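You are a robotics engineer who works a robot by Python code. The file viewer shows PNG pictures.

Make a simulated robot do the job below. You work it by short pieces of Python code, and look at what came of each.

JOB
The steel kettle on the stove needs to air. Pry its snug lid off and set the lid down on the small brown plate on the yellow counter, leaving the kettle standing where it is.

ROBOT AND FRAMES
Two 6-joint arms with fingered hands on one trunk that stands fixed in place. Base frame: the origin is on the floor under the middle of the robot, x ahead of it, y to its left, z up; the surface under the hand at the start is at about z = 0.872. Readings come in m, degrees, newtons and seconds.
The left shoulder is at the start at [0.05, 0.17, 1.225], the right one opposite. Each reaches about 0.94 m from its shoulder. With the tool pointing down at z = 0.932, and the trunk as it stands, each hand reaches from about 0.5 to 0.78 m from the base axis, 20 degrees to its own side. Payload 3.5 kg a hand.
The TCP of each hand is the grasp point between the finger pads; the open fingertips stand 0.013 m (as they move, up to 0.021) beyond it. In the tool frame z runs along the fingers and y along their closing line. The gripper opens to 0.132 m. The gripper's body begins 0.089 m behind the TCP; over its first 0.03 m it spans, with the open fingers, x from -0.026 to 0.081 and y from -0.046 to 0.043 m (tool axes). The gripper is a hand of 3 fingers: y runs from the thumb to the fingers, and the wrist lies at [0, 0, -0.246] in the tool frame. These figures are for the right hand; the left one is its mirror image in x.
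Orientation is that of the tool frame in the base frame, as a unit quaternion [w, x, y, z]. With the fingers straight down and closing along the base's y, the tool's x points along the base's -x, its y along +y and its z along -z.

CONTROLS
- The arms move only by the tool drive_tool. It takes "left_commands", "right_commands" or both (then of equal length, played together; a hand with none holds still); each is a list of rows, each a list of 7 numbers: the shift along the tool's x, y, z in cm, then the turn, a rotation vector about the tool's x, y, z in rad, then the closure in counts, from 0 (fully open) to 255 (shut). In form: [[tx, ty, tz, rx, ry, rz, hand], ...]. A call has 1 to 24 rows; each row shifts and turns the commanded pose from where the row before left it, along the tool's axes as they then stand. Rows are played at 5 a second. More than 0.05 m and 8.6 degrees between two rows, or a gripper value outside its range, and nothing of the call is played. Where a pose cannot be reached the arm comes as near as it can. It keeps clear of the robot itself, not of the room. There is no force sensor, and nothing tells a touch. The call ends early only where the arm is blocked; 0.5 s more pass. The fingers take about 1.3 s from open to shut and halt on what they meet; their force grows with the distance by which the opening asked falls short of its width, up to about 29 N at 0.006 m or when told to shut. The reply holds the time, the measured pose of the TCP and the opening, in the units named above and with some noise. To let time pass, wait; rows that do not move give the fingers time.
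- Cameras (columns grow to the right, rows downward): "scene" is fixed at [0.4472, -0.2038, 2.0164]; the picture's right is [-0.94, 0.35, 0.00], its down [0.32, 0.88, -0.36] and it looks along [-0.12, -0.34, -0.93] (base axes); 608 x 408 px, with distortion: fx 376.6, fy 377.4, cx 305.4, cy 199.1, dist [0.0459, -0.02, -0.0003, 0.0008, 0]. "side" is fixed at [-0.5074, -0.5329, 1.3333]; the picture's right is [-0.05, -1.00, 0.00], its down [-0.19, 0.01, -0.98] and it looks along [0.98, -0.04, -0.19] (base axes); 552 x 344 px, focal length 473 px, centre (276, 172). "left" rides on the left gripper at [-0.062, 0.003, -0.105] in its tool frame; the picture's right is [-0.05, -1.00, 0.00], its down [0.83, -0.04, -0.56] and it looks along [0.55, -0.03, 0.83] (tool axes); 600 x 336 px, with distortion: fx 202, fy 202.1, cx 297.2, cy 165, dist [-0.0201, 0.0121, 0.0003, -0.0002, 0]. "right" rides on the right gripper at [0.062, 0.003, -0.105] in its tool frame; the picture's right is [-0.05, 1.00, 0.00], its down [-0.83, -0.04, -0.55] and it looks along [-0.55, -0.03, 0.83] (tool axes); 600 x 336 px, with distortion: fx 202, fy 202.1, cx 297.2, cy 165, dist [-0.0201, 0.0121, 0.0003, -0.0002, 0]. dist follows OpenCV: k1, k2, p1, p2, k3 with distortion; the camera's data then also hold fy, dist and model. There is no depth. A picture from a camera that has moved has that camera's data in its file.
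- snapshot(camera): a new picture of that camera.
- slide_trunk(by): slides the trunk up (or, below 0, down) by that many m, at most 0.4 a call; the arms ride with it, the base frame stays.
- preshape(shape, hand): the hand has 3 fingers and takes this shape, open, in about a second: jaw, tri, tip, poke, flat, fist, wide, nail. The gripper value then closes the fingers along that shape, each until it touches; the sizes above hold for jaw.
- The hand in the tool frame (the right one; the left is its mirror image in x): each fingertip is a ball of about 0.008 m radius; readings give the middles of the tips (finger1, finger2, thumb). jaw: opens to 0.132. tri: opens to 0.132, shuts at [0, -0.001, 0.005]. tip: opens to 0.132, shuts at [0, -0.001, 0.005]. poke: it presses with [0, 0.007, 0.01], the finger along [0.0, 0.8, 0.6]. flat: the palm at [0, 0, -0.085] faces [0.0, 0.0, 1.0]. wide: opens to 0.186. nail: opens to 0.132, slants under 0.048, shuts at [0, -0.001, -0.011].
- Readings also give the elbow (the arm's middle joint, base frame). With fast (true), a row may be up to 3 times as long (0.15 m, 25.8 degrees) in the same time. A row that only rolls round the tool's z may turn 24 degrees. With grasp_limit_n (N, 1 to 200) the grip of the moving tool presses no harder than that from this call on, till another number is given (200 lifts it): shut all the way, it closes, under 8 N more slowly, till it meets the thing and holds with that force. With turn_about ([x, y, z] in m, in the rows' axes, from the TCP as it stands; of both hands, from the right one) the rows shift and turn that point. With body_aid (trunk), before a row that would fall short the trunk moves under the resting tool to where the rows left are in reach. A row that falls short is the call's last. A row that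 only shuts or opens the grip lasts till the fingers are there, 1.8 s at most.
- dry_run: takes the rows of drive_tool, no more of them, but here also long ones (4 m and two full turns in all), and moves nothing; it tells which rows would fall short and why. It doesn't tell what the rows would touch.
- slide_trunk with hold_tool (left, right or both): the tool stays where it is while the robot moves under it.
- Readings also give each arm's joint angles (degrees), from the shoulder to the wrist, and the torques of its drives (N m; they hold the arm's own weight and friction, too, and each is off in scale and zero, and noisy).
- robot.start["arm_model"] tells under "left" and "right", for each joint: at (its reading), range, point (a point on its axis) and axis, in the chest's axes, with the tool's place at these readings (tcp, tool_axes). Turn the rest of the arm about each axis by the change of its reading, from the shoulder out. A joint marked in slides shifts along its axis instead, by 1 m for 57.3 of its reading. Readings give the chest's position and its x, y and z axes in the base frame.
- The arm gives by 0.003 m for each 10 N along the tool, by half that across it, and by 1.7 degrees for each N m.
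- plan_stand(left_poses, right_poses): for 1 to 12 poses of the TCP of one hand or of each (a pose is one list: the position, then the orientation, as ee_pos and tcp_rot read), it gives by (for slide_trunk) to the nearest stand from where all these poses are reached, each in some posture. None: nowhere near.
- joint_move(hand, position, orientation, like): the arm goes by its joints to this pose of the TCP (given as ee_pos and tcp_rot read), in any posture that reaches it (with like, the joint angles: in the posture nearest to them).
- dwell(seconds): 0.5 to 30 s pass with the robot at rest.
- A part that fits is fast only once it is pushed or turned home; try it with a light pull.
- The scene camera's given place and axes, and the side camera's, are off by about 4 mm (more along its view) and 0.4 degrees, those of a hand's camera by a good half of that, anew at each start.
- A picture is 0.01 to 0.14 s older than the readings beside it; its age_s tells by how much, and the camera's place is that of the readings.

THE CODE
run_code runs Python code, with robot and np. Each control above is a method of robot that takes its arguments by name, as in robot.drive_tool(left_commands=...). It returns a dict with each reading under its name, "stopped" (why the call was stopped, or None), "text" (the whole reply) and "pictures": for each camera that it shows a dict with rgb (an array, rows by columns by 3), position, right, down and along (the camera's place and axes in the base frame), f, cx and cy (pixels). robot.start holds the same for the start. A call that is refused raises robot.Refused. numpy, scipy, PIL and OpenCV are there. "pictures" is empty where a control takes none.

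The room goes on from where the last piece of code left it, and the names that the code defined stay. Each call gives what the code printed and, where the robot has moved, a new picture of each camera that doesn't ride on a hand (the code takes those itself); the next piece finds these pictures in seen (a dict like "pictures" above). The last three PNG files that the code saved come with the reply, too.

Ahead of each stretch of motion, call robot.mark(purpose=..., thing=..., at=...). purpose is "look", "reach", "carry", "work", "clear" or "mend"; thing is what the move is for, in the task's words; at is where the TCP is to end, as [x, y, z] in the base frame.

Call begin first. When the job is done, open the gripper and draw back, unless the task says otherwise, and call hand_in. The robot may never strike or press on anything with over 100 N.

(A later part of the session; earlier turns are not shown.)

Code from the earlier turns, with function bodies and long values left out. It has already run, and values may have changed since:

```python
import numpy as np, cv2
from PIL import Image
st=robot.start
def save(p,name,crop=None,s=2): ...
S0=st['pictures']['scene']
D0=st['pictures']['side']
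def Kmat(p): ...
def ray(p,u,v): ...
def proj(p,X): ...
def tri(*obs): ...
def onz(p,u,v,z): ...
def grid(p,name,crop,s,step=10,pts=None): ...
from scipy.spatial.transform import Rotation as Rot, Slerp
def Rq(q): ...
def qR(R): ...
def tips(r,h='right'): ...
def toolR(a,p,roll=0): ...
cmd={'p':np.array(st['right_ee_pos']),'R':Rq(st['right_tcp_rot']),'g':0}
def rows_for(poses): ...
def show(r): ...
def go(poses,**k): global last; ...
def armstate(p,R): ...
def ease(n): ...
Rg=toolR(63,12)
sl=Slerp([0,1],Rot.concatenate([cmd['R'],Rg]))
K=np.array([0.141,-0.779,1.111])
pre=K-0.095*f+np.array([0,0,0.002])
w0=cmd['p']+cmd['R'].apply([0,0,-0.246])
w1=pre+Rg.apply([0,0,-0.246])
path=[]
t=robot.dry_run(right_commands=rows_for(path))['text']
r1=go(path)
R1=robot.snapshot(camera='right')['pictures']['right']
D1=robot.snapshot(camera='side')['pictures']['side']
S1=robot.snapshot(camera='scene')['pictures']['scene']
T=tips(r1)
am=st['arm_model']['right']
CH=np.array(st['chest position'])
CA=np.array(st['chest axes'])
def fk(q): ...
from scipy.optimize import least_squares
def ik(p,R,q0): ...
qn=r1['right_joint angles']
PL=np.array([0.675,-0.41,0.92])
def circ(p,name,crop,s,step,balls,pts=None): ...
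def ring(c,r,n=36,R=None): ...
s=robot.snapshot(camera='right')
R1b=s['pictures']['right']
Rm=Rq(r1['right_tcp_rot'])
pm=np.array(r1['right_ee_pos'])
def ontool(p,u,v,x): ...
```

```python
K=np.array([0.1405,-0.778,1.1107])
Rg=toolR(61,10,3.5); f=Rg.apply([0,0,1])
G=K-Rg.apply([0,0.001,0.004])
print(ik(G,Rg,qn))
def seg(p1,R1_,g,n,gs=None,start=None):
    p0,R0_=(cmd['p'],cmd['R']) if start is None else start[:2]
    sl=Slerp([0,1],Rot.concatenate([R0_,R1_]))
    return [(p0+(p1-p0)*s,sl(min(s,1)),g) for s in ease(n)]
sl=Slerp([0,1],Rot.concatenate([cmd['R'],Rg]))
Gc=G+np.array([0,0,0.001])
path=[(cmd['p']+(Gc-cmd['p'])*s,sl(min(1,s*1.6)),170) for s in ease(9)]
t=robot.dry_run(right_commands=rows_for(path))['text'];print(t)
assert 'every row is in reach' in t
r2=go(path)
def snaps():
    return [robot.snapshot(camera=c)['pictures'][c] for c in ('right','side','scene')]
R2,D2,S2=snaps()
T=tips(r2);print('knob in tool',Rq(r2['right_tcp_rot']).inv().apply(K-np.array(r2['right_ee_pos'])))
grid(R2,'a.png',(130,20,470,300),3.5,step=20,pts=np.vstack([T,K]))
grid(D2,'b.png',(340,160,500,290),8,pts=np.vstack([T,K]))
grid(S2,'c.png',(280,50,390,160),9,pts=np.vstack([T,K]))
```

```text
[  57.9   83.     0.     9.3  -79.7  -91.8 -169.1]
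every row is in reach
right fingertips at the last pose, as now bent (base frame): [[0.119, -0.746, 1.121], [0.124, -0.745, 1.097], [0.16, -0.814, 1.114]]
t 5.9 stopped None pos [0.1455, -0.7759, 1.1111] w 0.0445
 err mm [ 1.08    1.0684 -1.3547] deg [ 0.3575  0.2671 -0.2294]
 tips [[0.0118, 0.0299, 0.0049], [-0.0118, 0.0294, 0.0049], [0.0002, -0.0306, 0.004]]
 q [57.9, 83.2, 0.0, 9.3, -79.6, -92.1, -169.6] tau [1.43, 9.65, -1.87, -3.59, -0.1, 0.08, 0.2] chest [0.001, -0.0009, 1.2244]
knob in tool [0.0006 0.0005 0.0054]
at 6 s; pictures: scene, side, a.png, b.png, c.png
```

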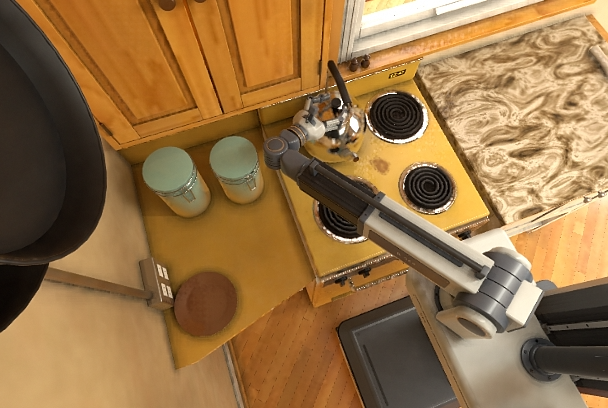

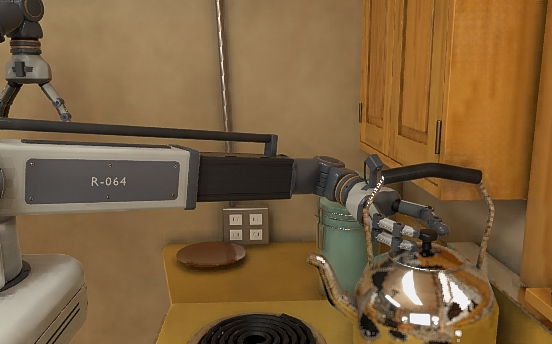

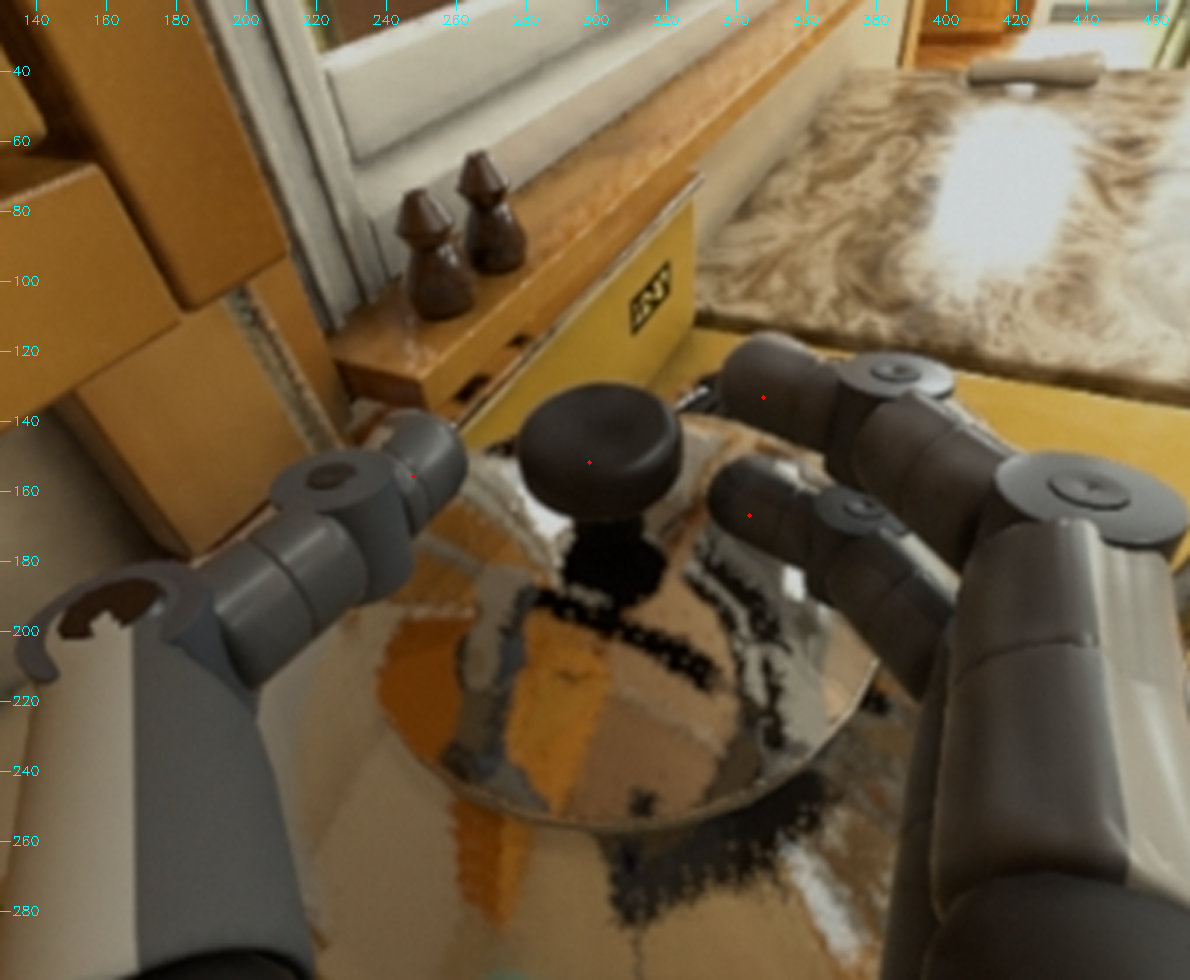

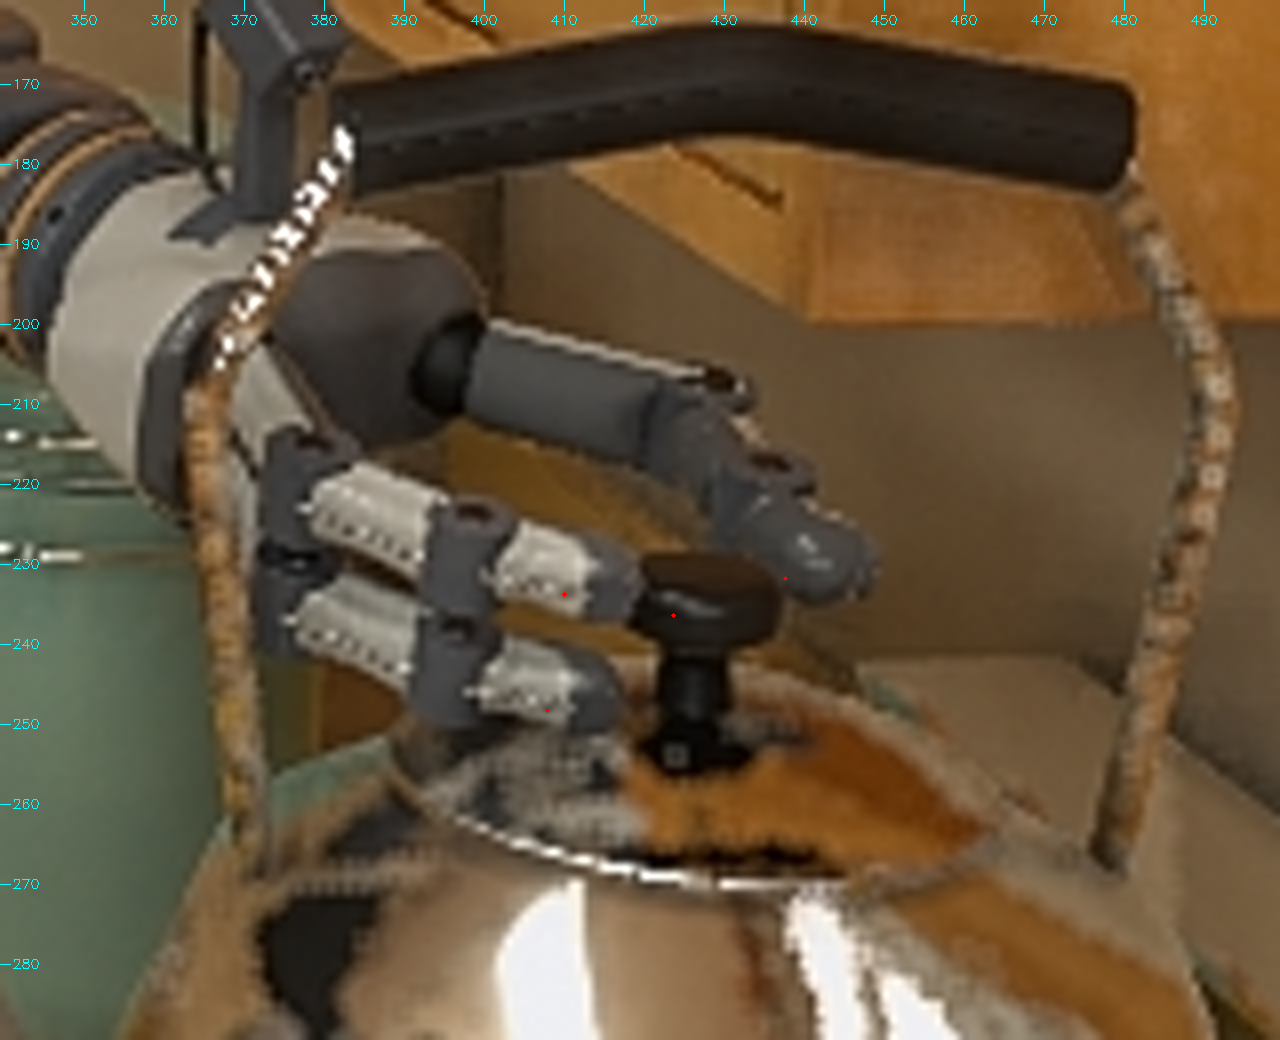

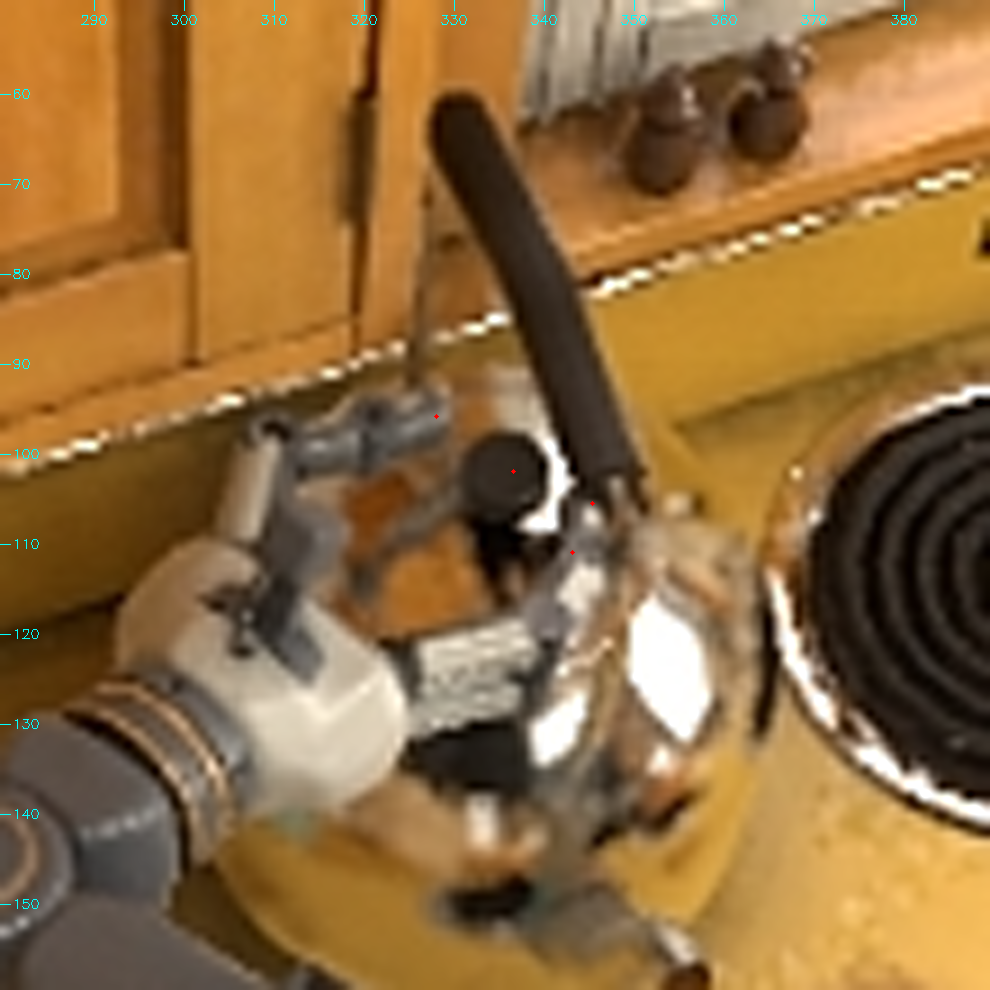

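```python
def shift(a,b,box):
    ga=cv2.cvtColor(a['rgb'],cv2.COLOR_RGB2GRAY).astype(np.float32);gb=cv2.cvtColor(b['rgb'],cv2.COLOR_RGB2GRAY).astype(np.float32)
    x0,y0,x1,y1=box;m=14;s=5
    t=cv2.resize(ga[y0:y1,x0:x1],None,fx=s,fy=s,interpolation=cv2.INTER_CUBIC)
    X0,Y0=max(0,x0-m),max(0,y0-m)
    w=cv2.resize(gb[Y0:y1+m,X0:x1+m],None,fx=s,fy=s,interpolation=cv2.INTER_CUBIC)
    c=cv2.matchTemplate(w,t,cv2.TM_CCOEFF_NORMED);_,mx,_,loc=cv2.minMaxLoc(c)
    return (round(loc[0]/s+X0-x0,1),round(loc[1]/s+Y0-y0,1),round(mx,2))
def kettle(D,S):
    print('side: handle end',shift(D0,D,(462,162,486,186)),'spout',shift(D0,D,(304,250,326,272)),'| scene: handle',shift(S0,S,(324,57,340,76)),'spout',shift(S0,S,(349,150,361,164)))
kettle(D2,S2)
robot.mark(purpose='reach',thing='kettle lid knob',at=[float(x) for x in G])
p=cmd['p']+Rg.apply([-0.0008,0.0003,0.0012])
r3=go([(p,Rg,182),(p,Rg,255)])
R3,D3,S3=snaps();kettle(D3,S3)
T=tips(r3)
grid(R3,'a.png',(130,20,470,300),3.5,step=20)
grid(D3,'b.png',(340,160,500,290),8)
```

```text
side: handle end (0.0, 0.0, 1.0) spout (0.0, 0.0, 0.99) | scene: handle (0.0, 0.0, 1.0) spout (0.0, 0.0, 0.95)
t 7.0 stopped None pos [0.1443, -0.7788, 1.1111] w 0.027
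 err mm [ 0.9111 -1.5467 -0.3419] deg [ 0.2915  0.1623 -0.1382]
 tips [[0.0117, 0.0148, 0.0022], [-0.012, 0.0156, 0.0032], [-0.0001, -0.017, 0.0017]]
 q [58.1, 83.2, 0.0, 9.3, -79.7, -91.7, -169.5] tau [0.34, 7.05, -1.88, -8.4, 0.85, -0.59, 0.35] chest [0.0009, -0.0012, 1.2244]
side: handle end (0.0, 0.0, 0.99) spout (0.0, 0.0, 0.95) | scene: handle (0.0, 0.0, 1.0) spout (0.0, 0.0, 0.95)
at 7 s; pictures: scene, side, a.png, b.png
```

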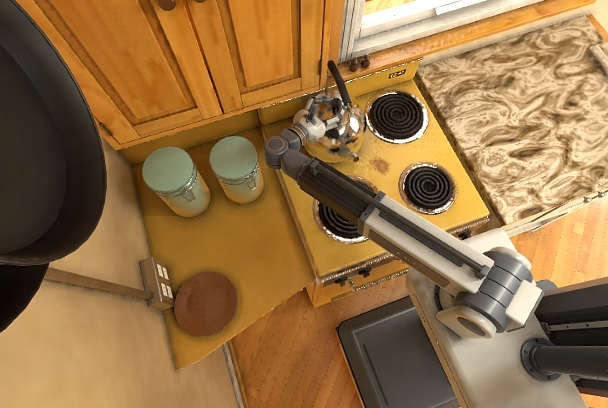

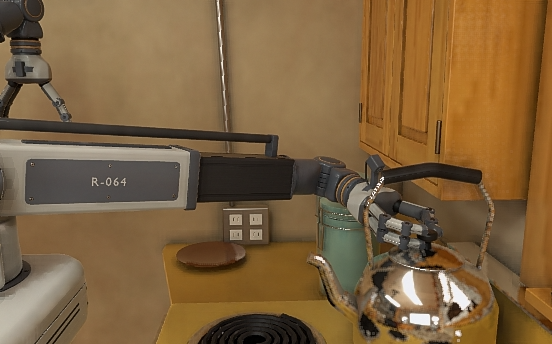

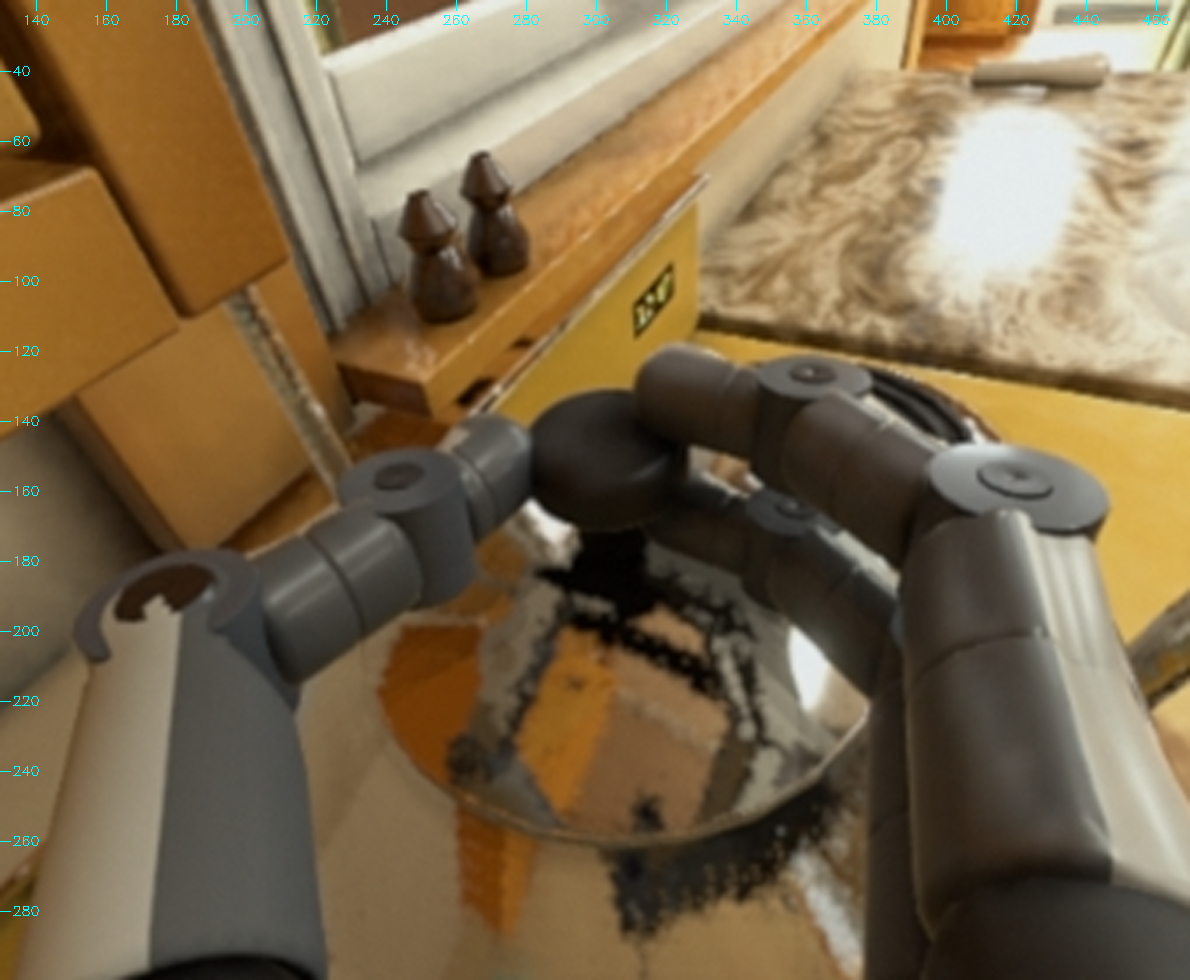

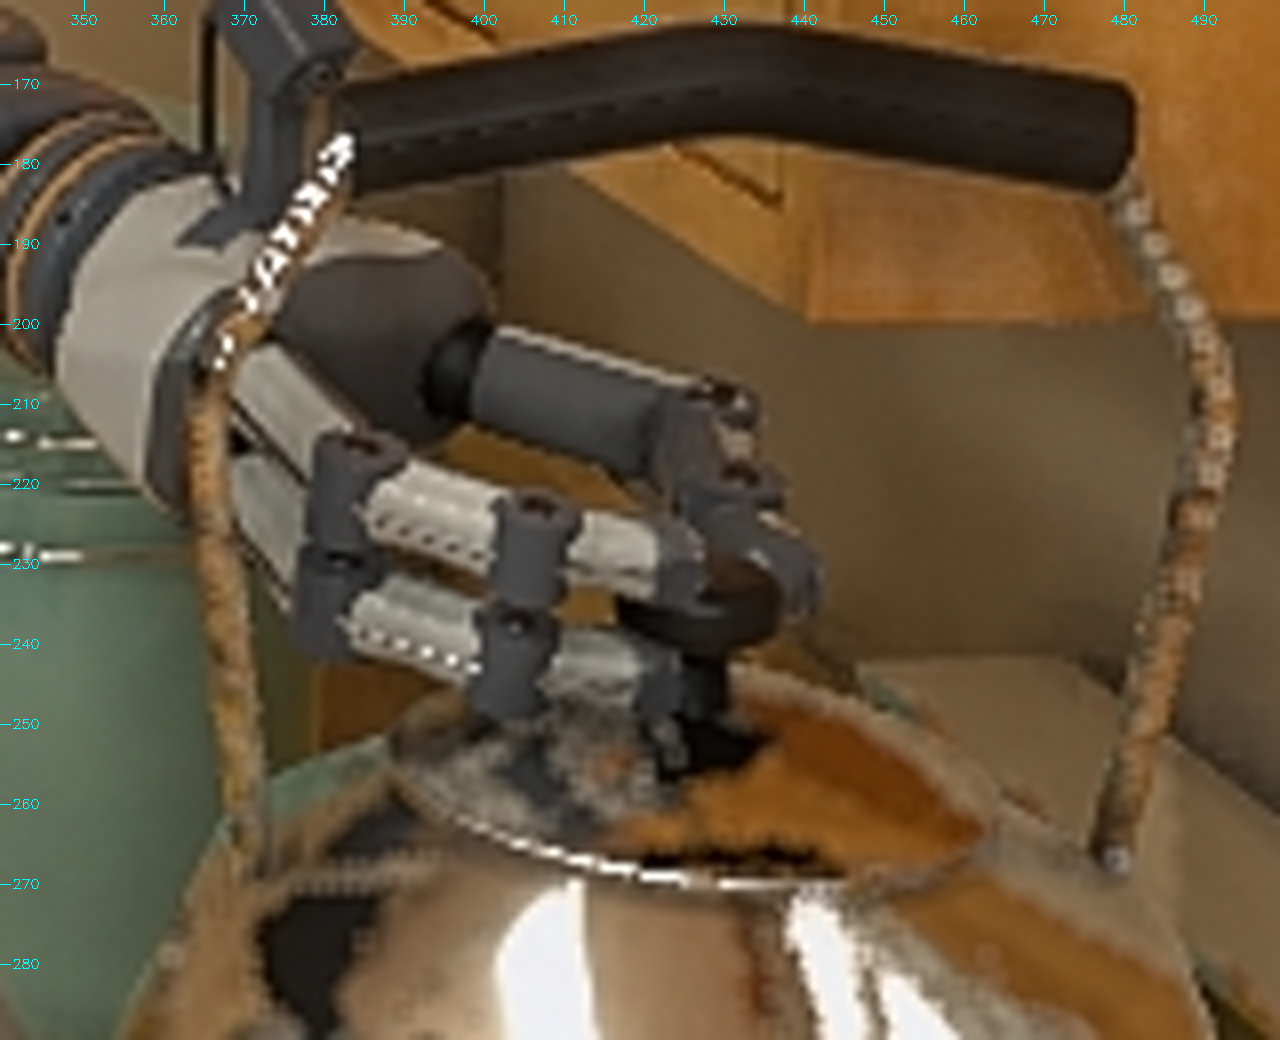

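```python
pG,RG=cmd['p'].copy(),cmd['R']
fh=np.array([f[0],f[1],0]);fh/=np.linalg.norm(fh); yh=np.cross(fh,[0,0,1.])
piv=K+np.array([0,0,-0.034])+0.05*yh
def pry(th,dz):
    Q=Rot.from_rotvec(fh*np.radians(th))
    return (piv+Q.apply(pG-piv)+np.array([0,0,dz]),Q*RG,255)
print(yh,pry(5,0.002)[0]-pG)
robot.mark(purpose='work',thing='kettle lid',at=[float(x) for x in pry(5,0.002)[0]])
r4=go([pry(5*s,0.002*s) for s in np.arange(1,8)/7])
R4,D4,S4=snaps();kettle(D4,S4)
grid(R4,'a.png',(130,20,470,300),3.5,step=20)
grid(D4,'b.png',(340,160,500,290),8)
```

```text
[-0.4848  0.8746  0.    ] [-0.0016  0.0028  0.0063]
t 8.7 stopped None pos [0.1429, -0.7745, 1.1149] w 0.025
 err mm [ 1.0727 -0.0639 -2.8327] deg [ 0.6581 -0.207   0.0483]
 tips [[0.0117, 0.0148, 0.0022], [-0.012, 0.0161, 0.0042], [0.0, -0.0159, 0.0018]]
 q [58.0, 83.6, 0.0, 8.8, -79.5, -91.0, -165.2] tau [0.23, 13.26, -1.24, -3.97, -1.71, -0.05, 0.5] chest [0.0009, -0.0015, 1.2243]
side: handle end (-3.2, -1.8, 0.97) spout (-2.0, 1.6, 0.69) | scene: handle (1.2, 0.0, 0.93) spout (1.0, 1.2, 0.9)
at 9 s; pictures: scene, side, a.png, b.png
```

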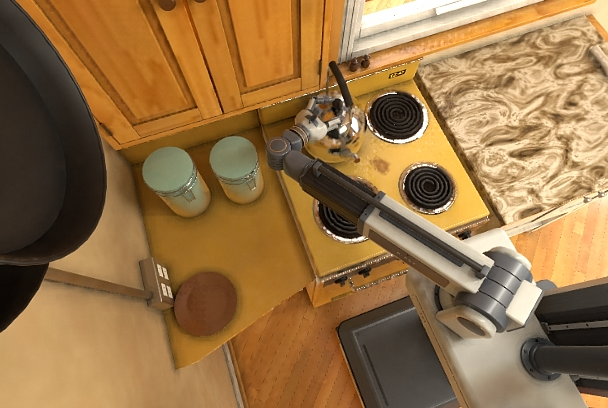

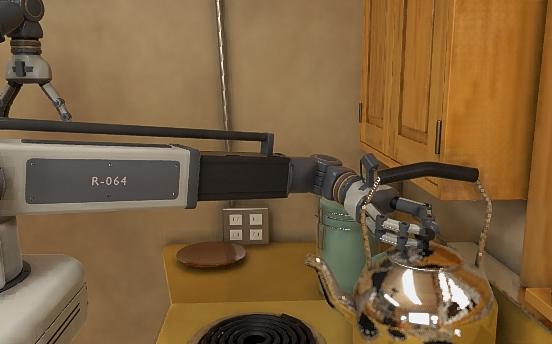

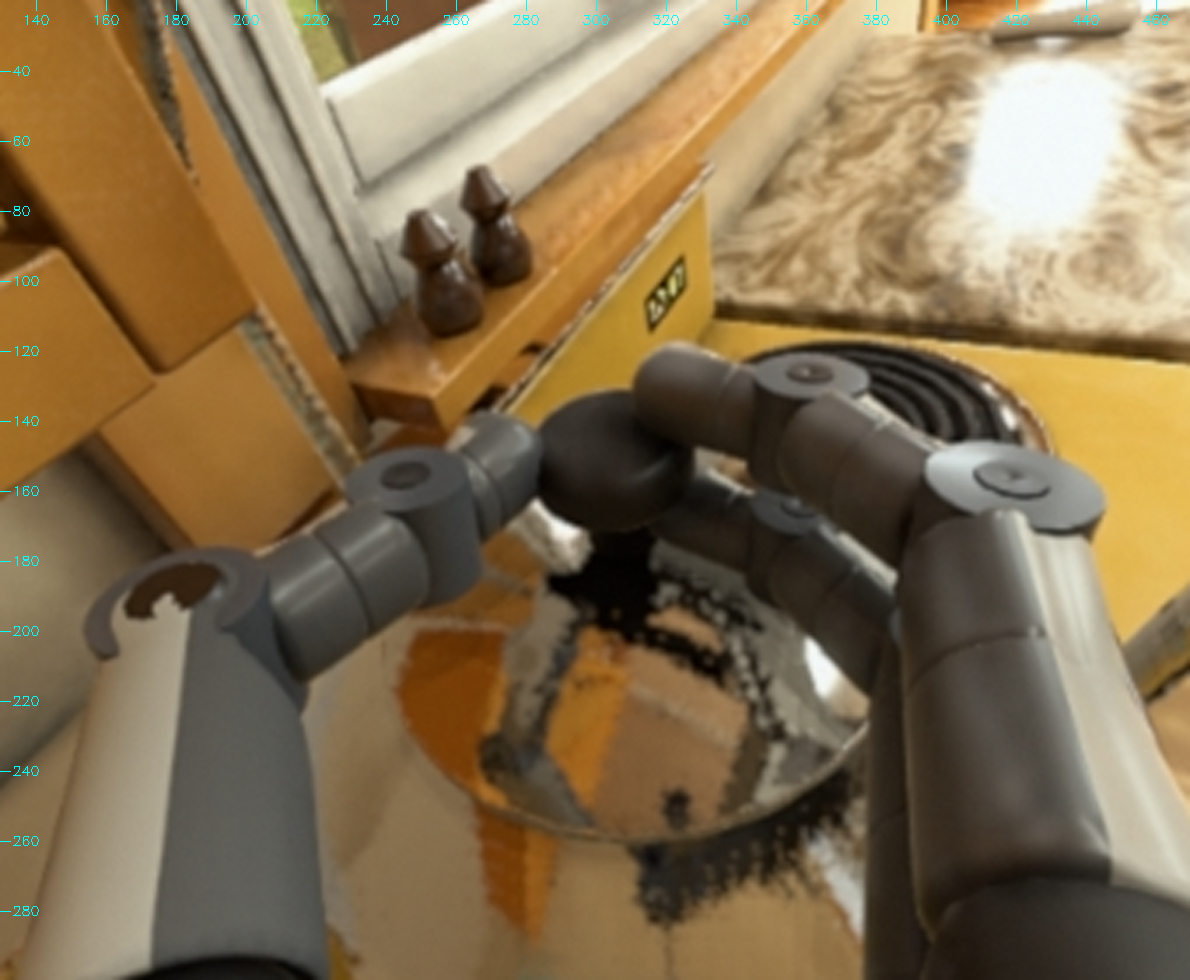

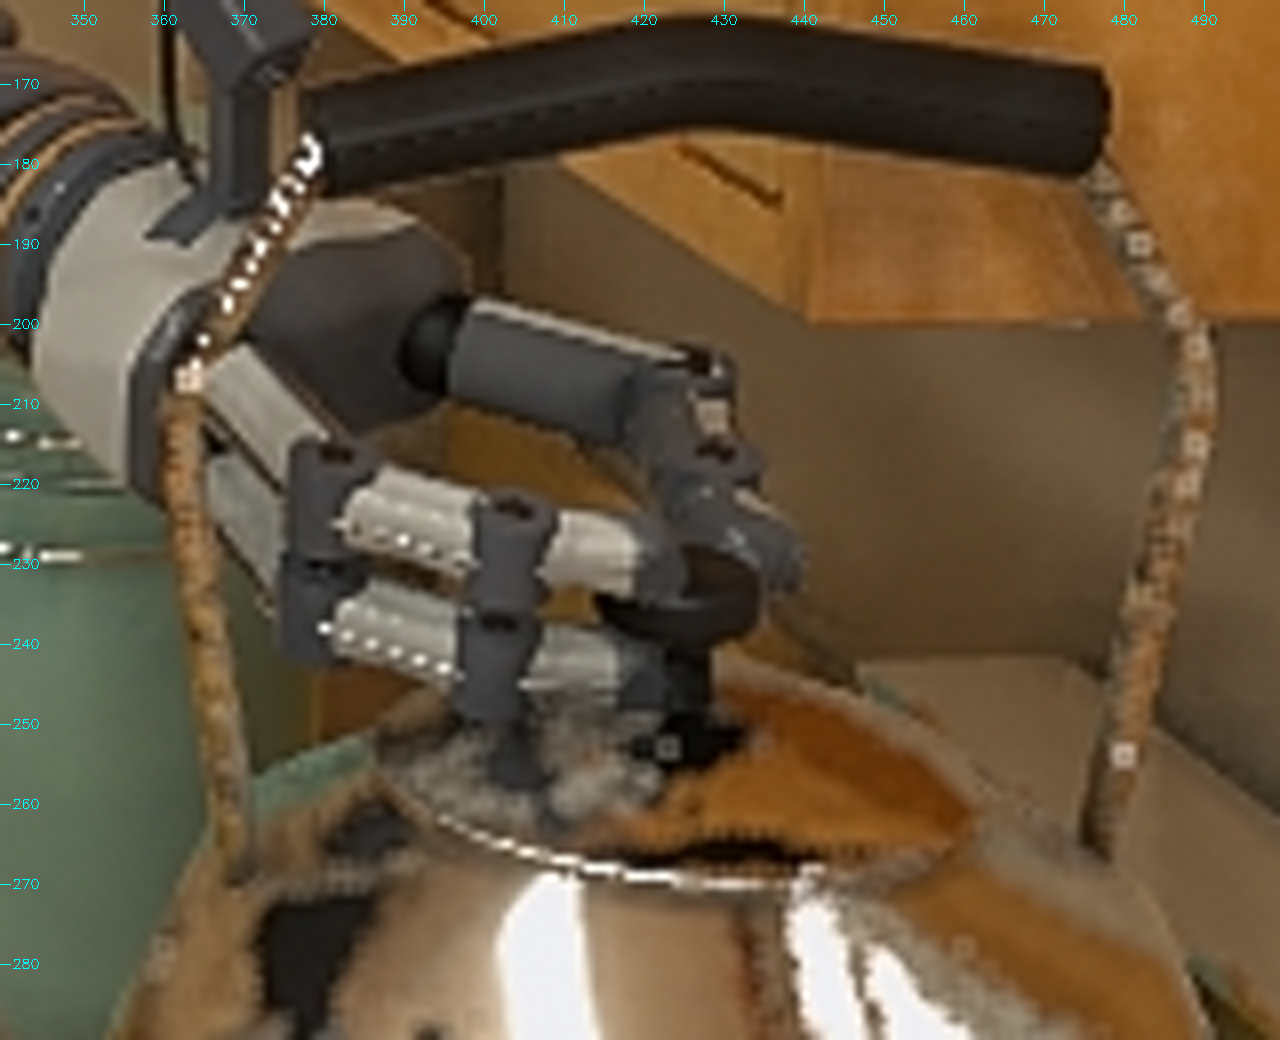

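```python
robot.mark(purpose='work',thing='kettle lid',at=[float(x) for x in pry(0,0.011)[0]])
r5=go([pry(5*(1-s),0.002+0.009*s) for s in np.arange(1,7)/6])
R5,D5,S5=snaps();kettle(D5,S5)
grid(R5,'a.png',(130,20,470,300),3.5,step=20)
grid(D5,'b.png',(340,150,500,290),8)
```

```text
t 11.1 stopped None pos [0.1444, -0.7769, 1.1225] w 0.0174
 err mm [1.0111 0.3533 0.0581] deg [ 0.2548 -0.1822  0.2877]
 tips [[0.0118, 0.0062, 0.002], [-0.012, 0.0215, 0.0052], [0.0003, -0.0111, 0.0021]]
 q [58.0, 84.3, 0.0, 9.0, -79.4, -91.7, -170.4] tau [-0.61, 11.04, -1.81, -3.65, -1.09, -0.17, 0.2] chest [0.0008, -0.0015, 1.2243]
side: handle end (0.0, 0.0, 1.0) spout (-0.2, -0.2, 0.91) | scene: handle (0.0, 0.2, 0.99) spout (0.2, 0.2, 0.93)
at 11 s; pictures: scene, side, a.png, b.png
```

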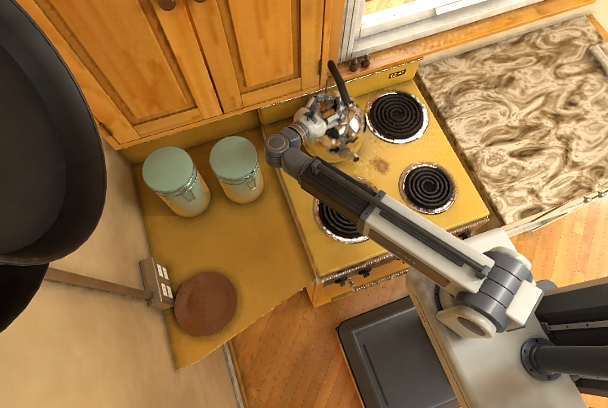

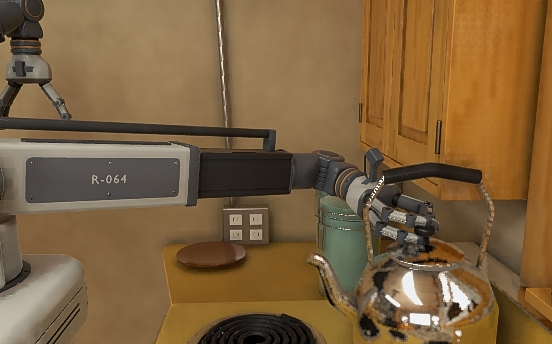

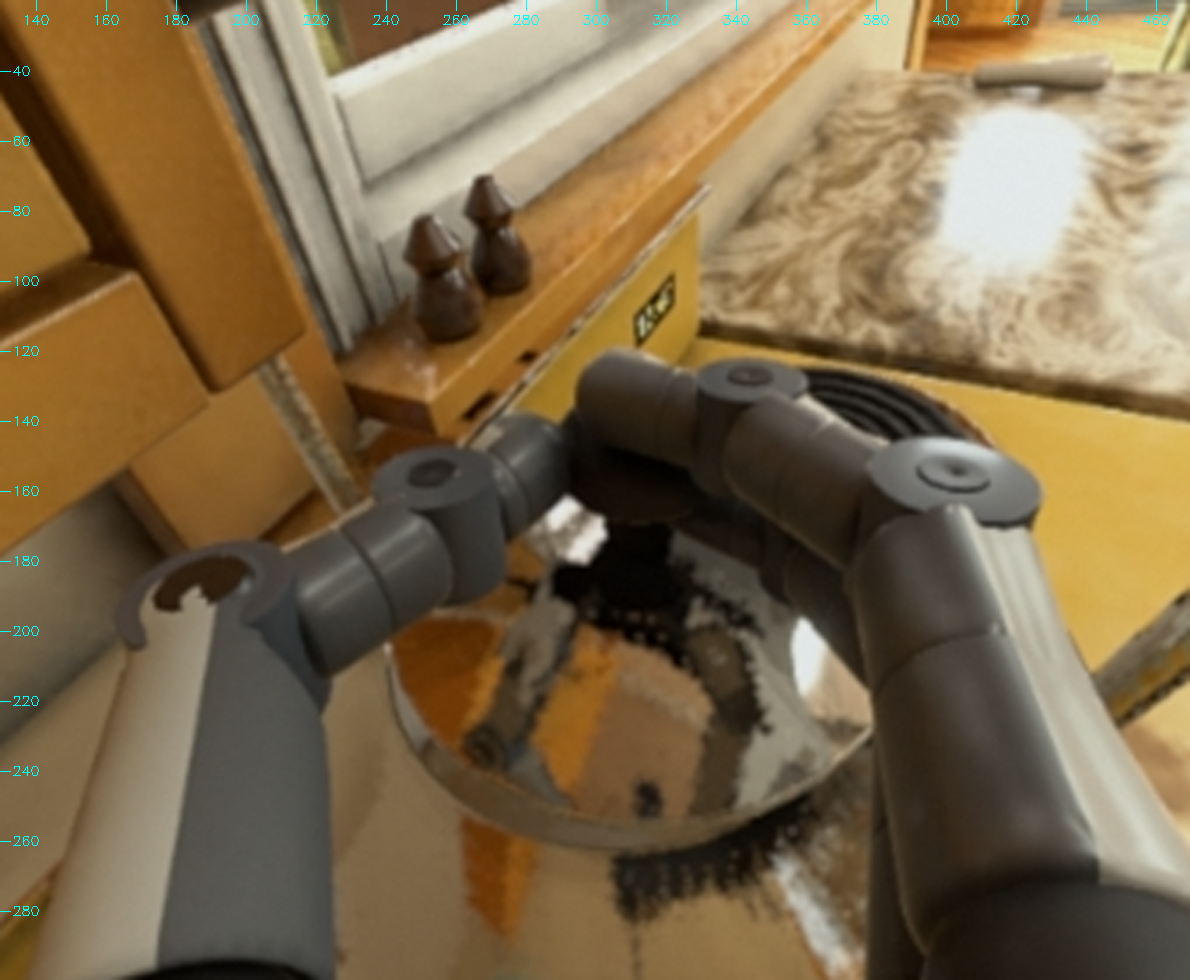

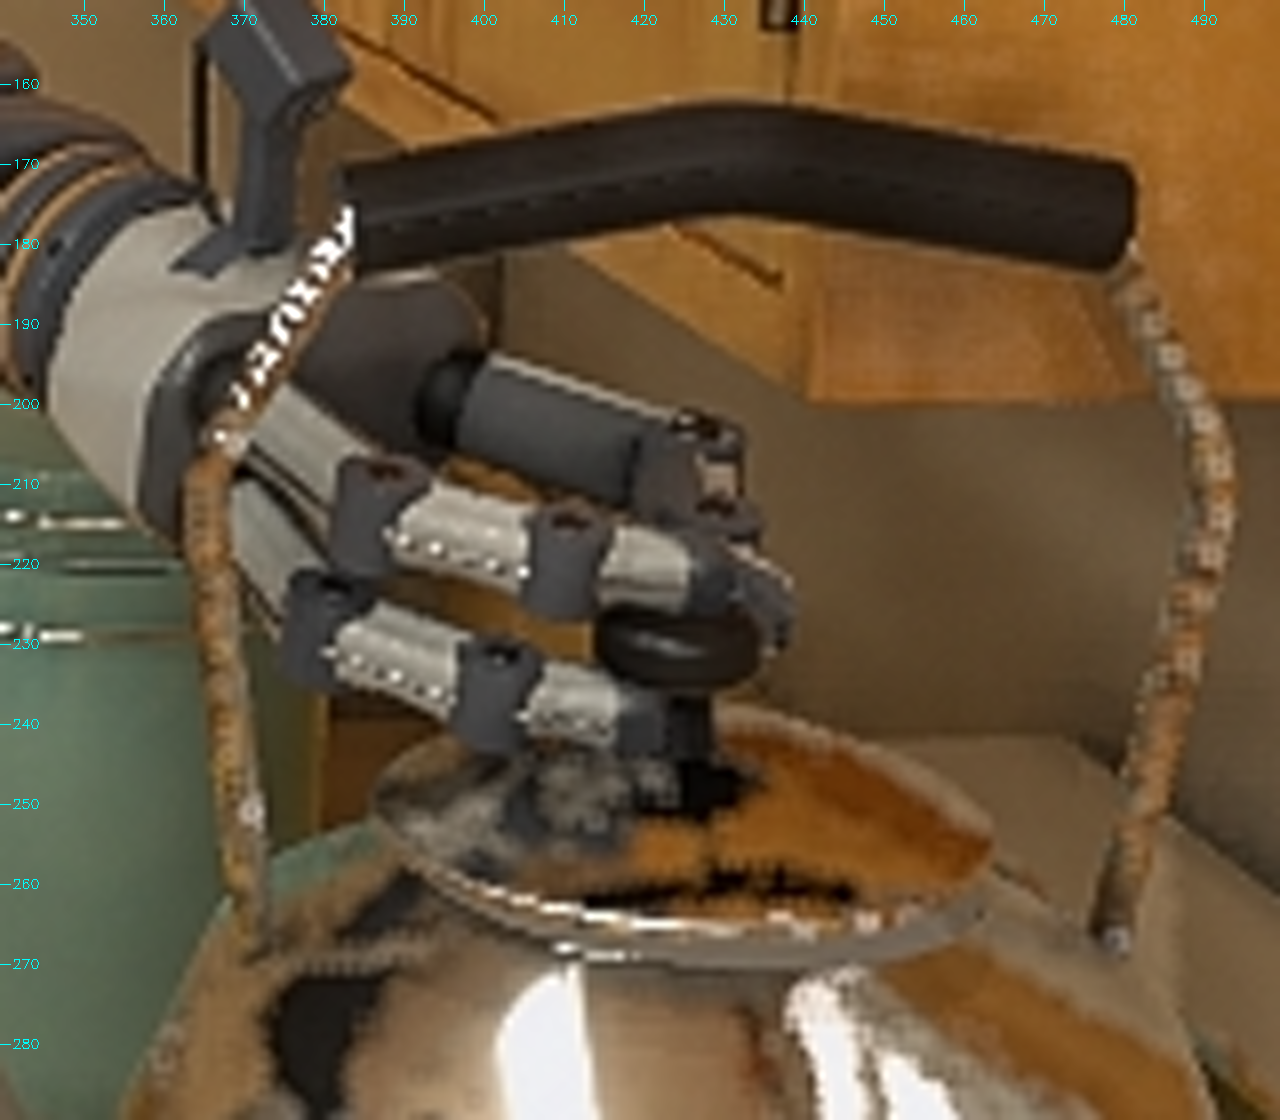

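```python
p=cmd['p']+np.array([0,0.001,0.013])
robot.mark(purpose='carry',thing='kettle lid',at=[float(x) for x in p])
print(ik(p,cmd['R'],r5['right_joint angles']))
r6=go(seg(p,cmd['R'],255,4))
R6,D6,S6=snaps();kettle(D6,S6)
grid(R6,'a.png',(130,20,470,336),3.5,step=20)
grid(D6,'b.png',(340,150,500,290),8)
grid(S6,'c.png',(280,50,390,160),9)
```

```text
[  57.9   85.3    0.     9.1  -79.8  -92.2 -171.4]
t 12.4 stopped None pos [0.1451, -0.7758, 1.1353] w 0.0
 err mm [ 1.7111  0.4533 -0.1419] deg [ 0.2948 -0.3385  0.2889]
 tips [[0.0122, 0.0044, 0.005], [-0.0117, 0.0064, 0.0051], [0.0008, -0.0067, 0.0042]]
 q [58.0, 85.5, 0.0, 8.9, -79.4, -92.0, -171.7] tau [0.04, 11.92, -1.68, -2.44, -1.01, -0.01, 0.04] chest [0.0008, -0.0014, 1.2243]
side: handle end (0.0, 0.0, 1.0) spout (-0.2, -0.2, 0.91) | scene: handle (-0.2, 0.0, 0.99) spout (0.2, 0.0, 0.92)
at 12 s; pictures: scene, side, a.png, b.png, c.png
```

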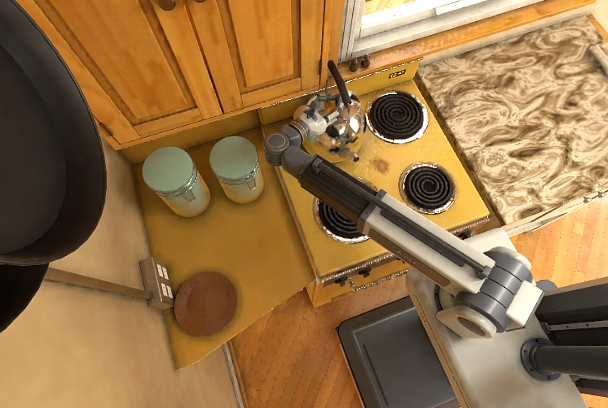

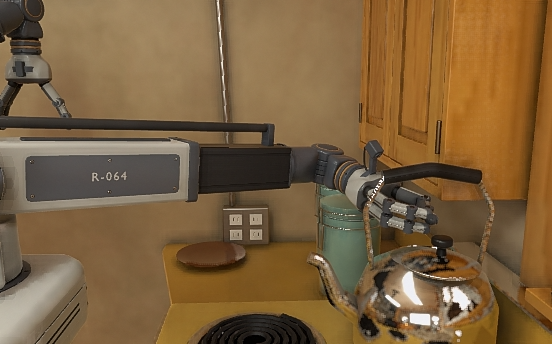

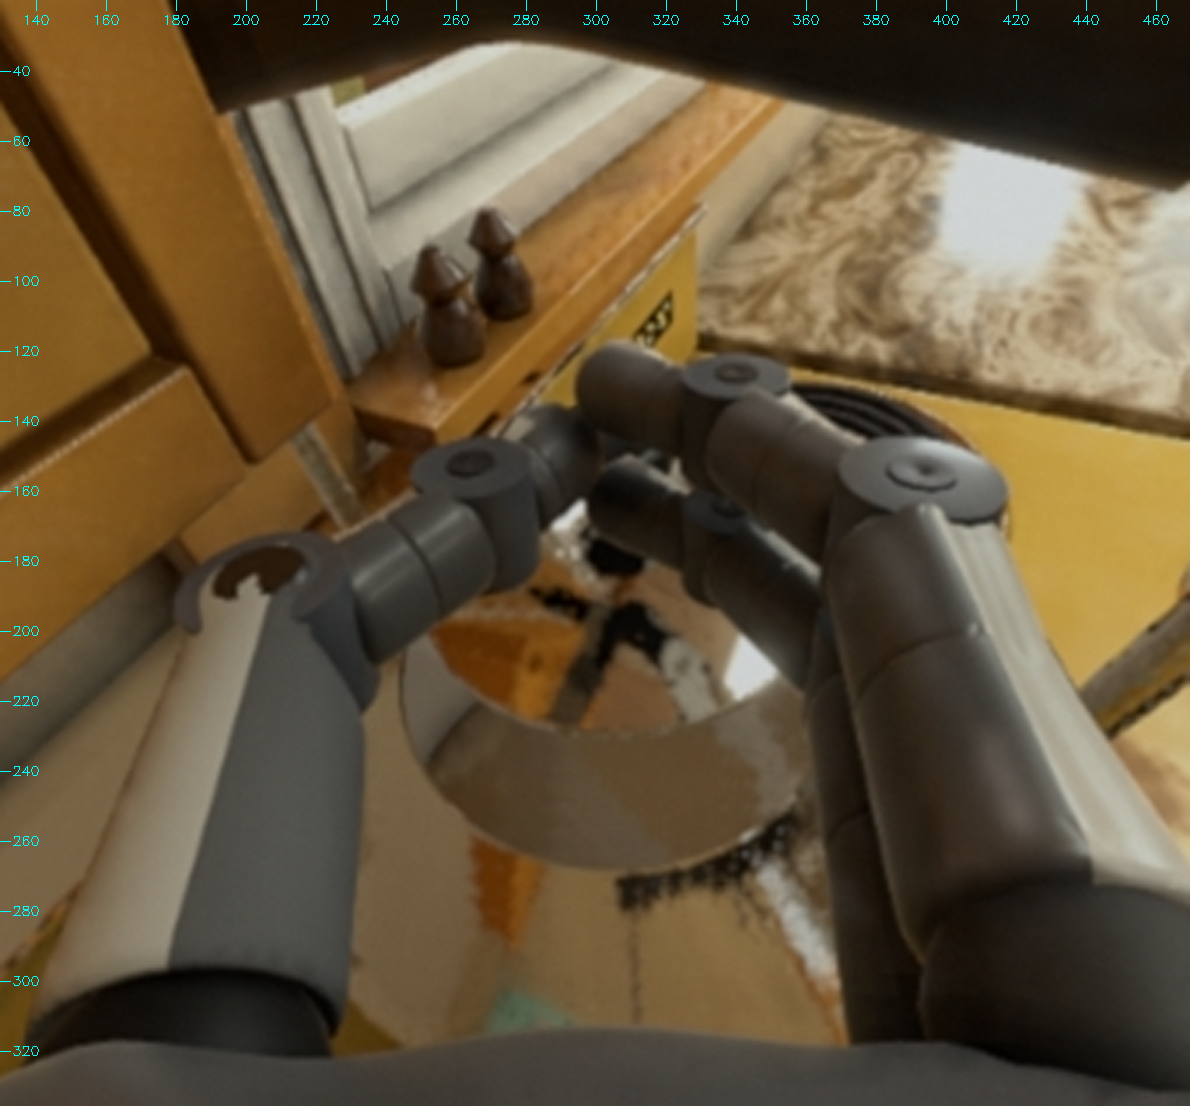

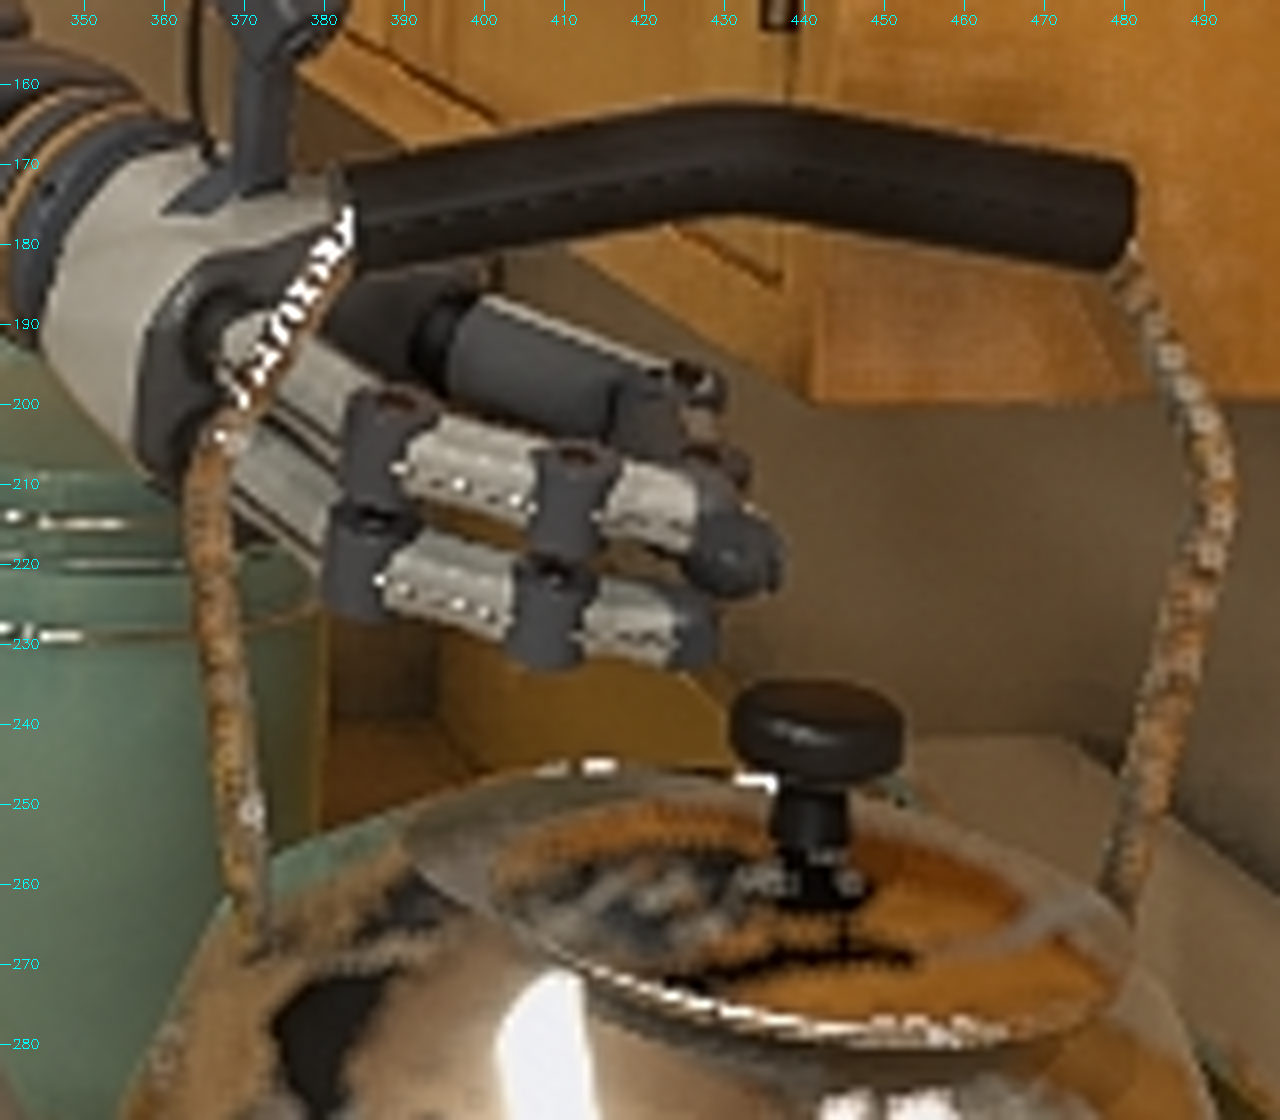

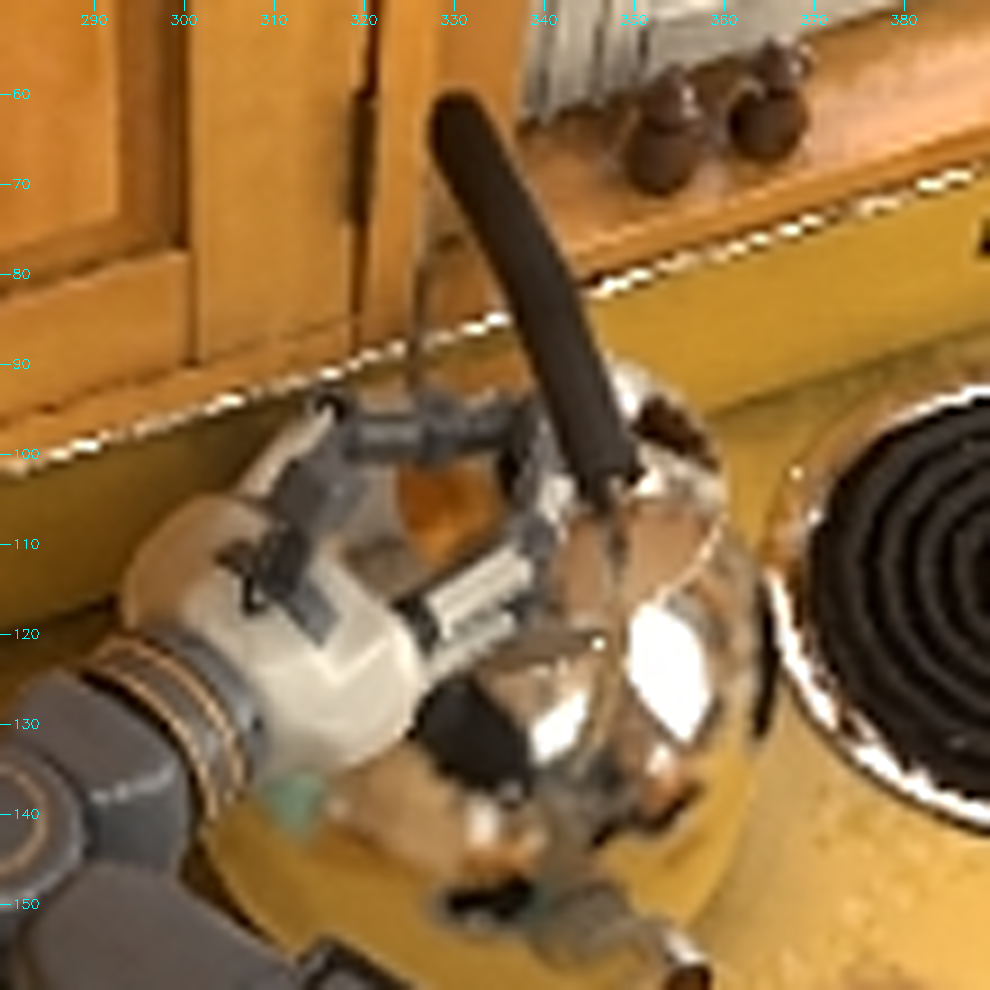

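```python
def cR(p):
    q=dict(p);q['position']=np.array(p['position'])-0.0012*np.array(p['right'])+0.0026*np.array(p['down']);return q
def cD(p):
    q=dict(p);q['cx']=p['cx']+3.2;q['cy']=p['cy']-1.6;return q
def cS(p):
    q=dict(p);q['cx']=p['cx']-0.9;q['cy']=p['cy']+0.3;return q
def avg(cam,n=4):
    ps=[robot.snapshot(camera=cam)['pictures'][cam] for i in range(n)]
    q=dict(ps[-1]);q['rgb']=np.mean([p['rgb'] for p in ps],0).astype(np.uint8);return q
R7,D7,S7=avg('right'),avg('side'),avg('scene')
print('still?',shift(D6,D7,(428,232,455,252)))
def bright(p,g=0.6):
    q=dict(p);q['rgb']=(255*(p['rgb']/255.)**g).astype(np.uint8);return q
grid(bright(R7),'a.png',(230,120,390,280),7,step=10)
grid(bright(D7),'b.png',(380,220,495,295),11,step=5)
grid(bright(S7,0.8),'c.png',(310,80,370,135),17,step=5)
```

```text
still? (0.0, 0.0, 1.0)
at 12 s; pictures: a.png, b.png, c.png
```

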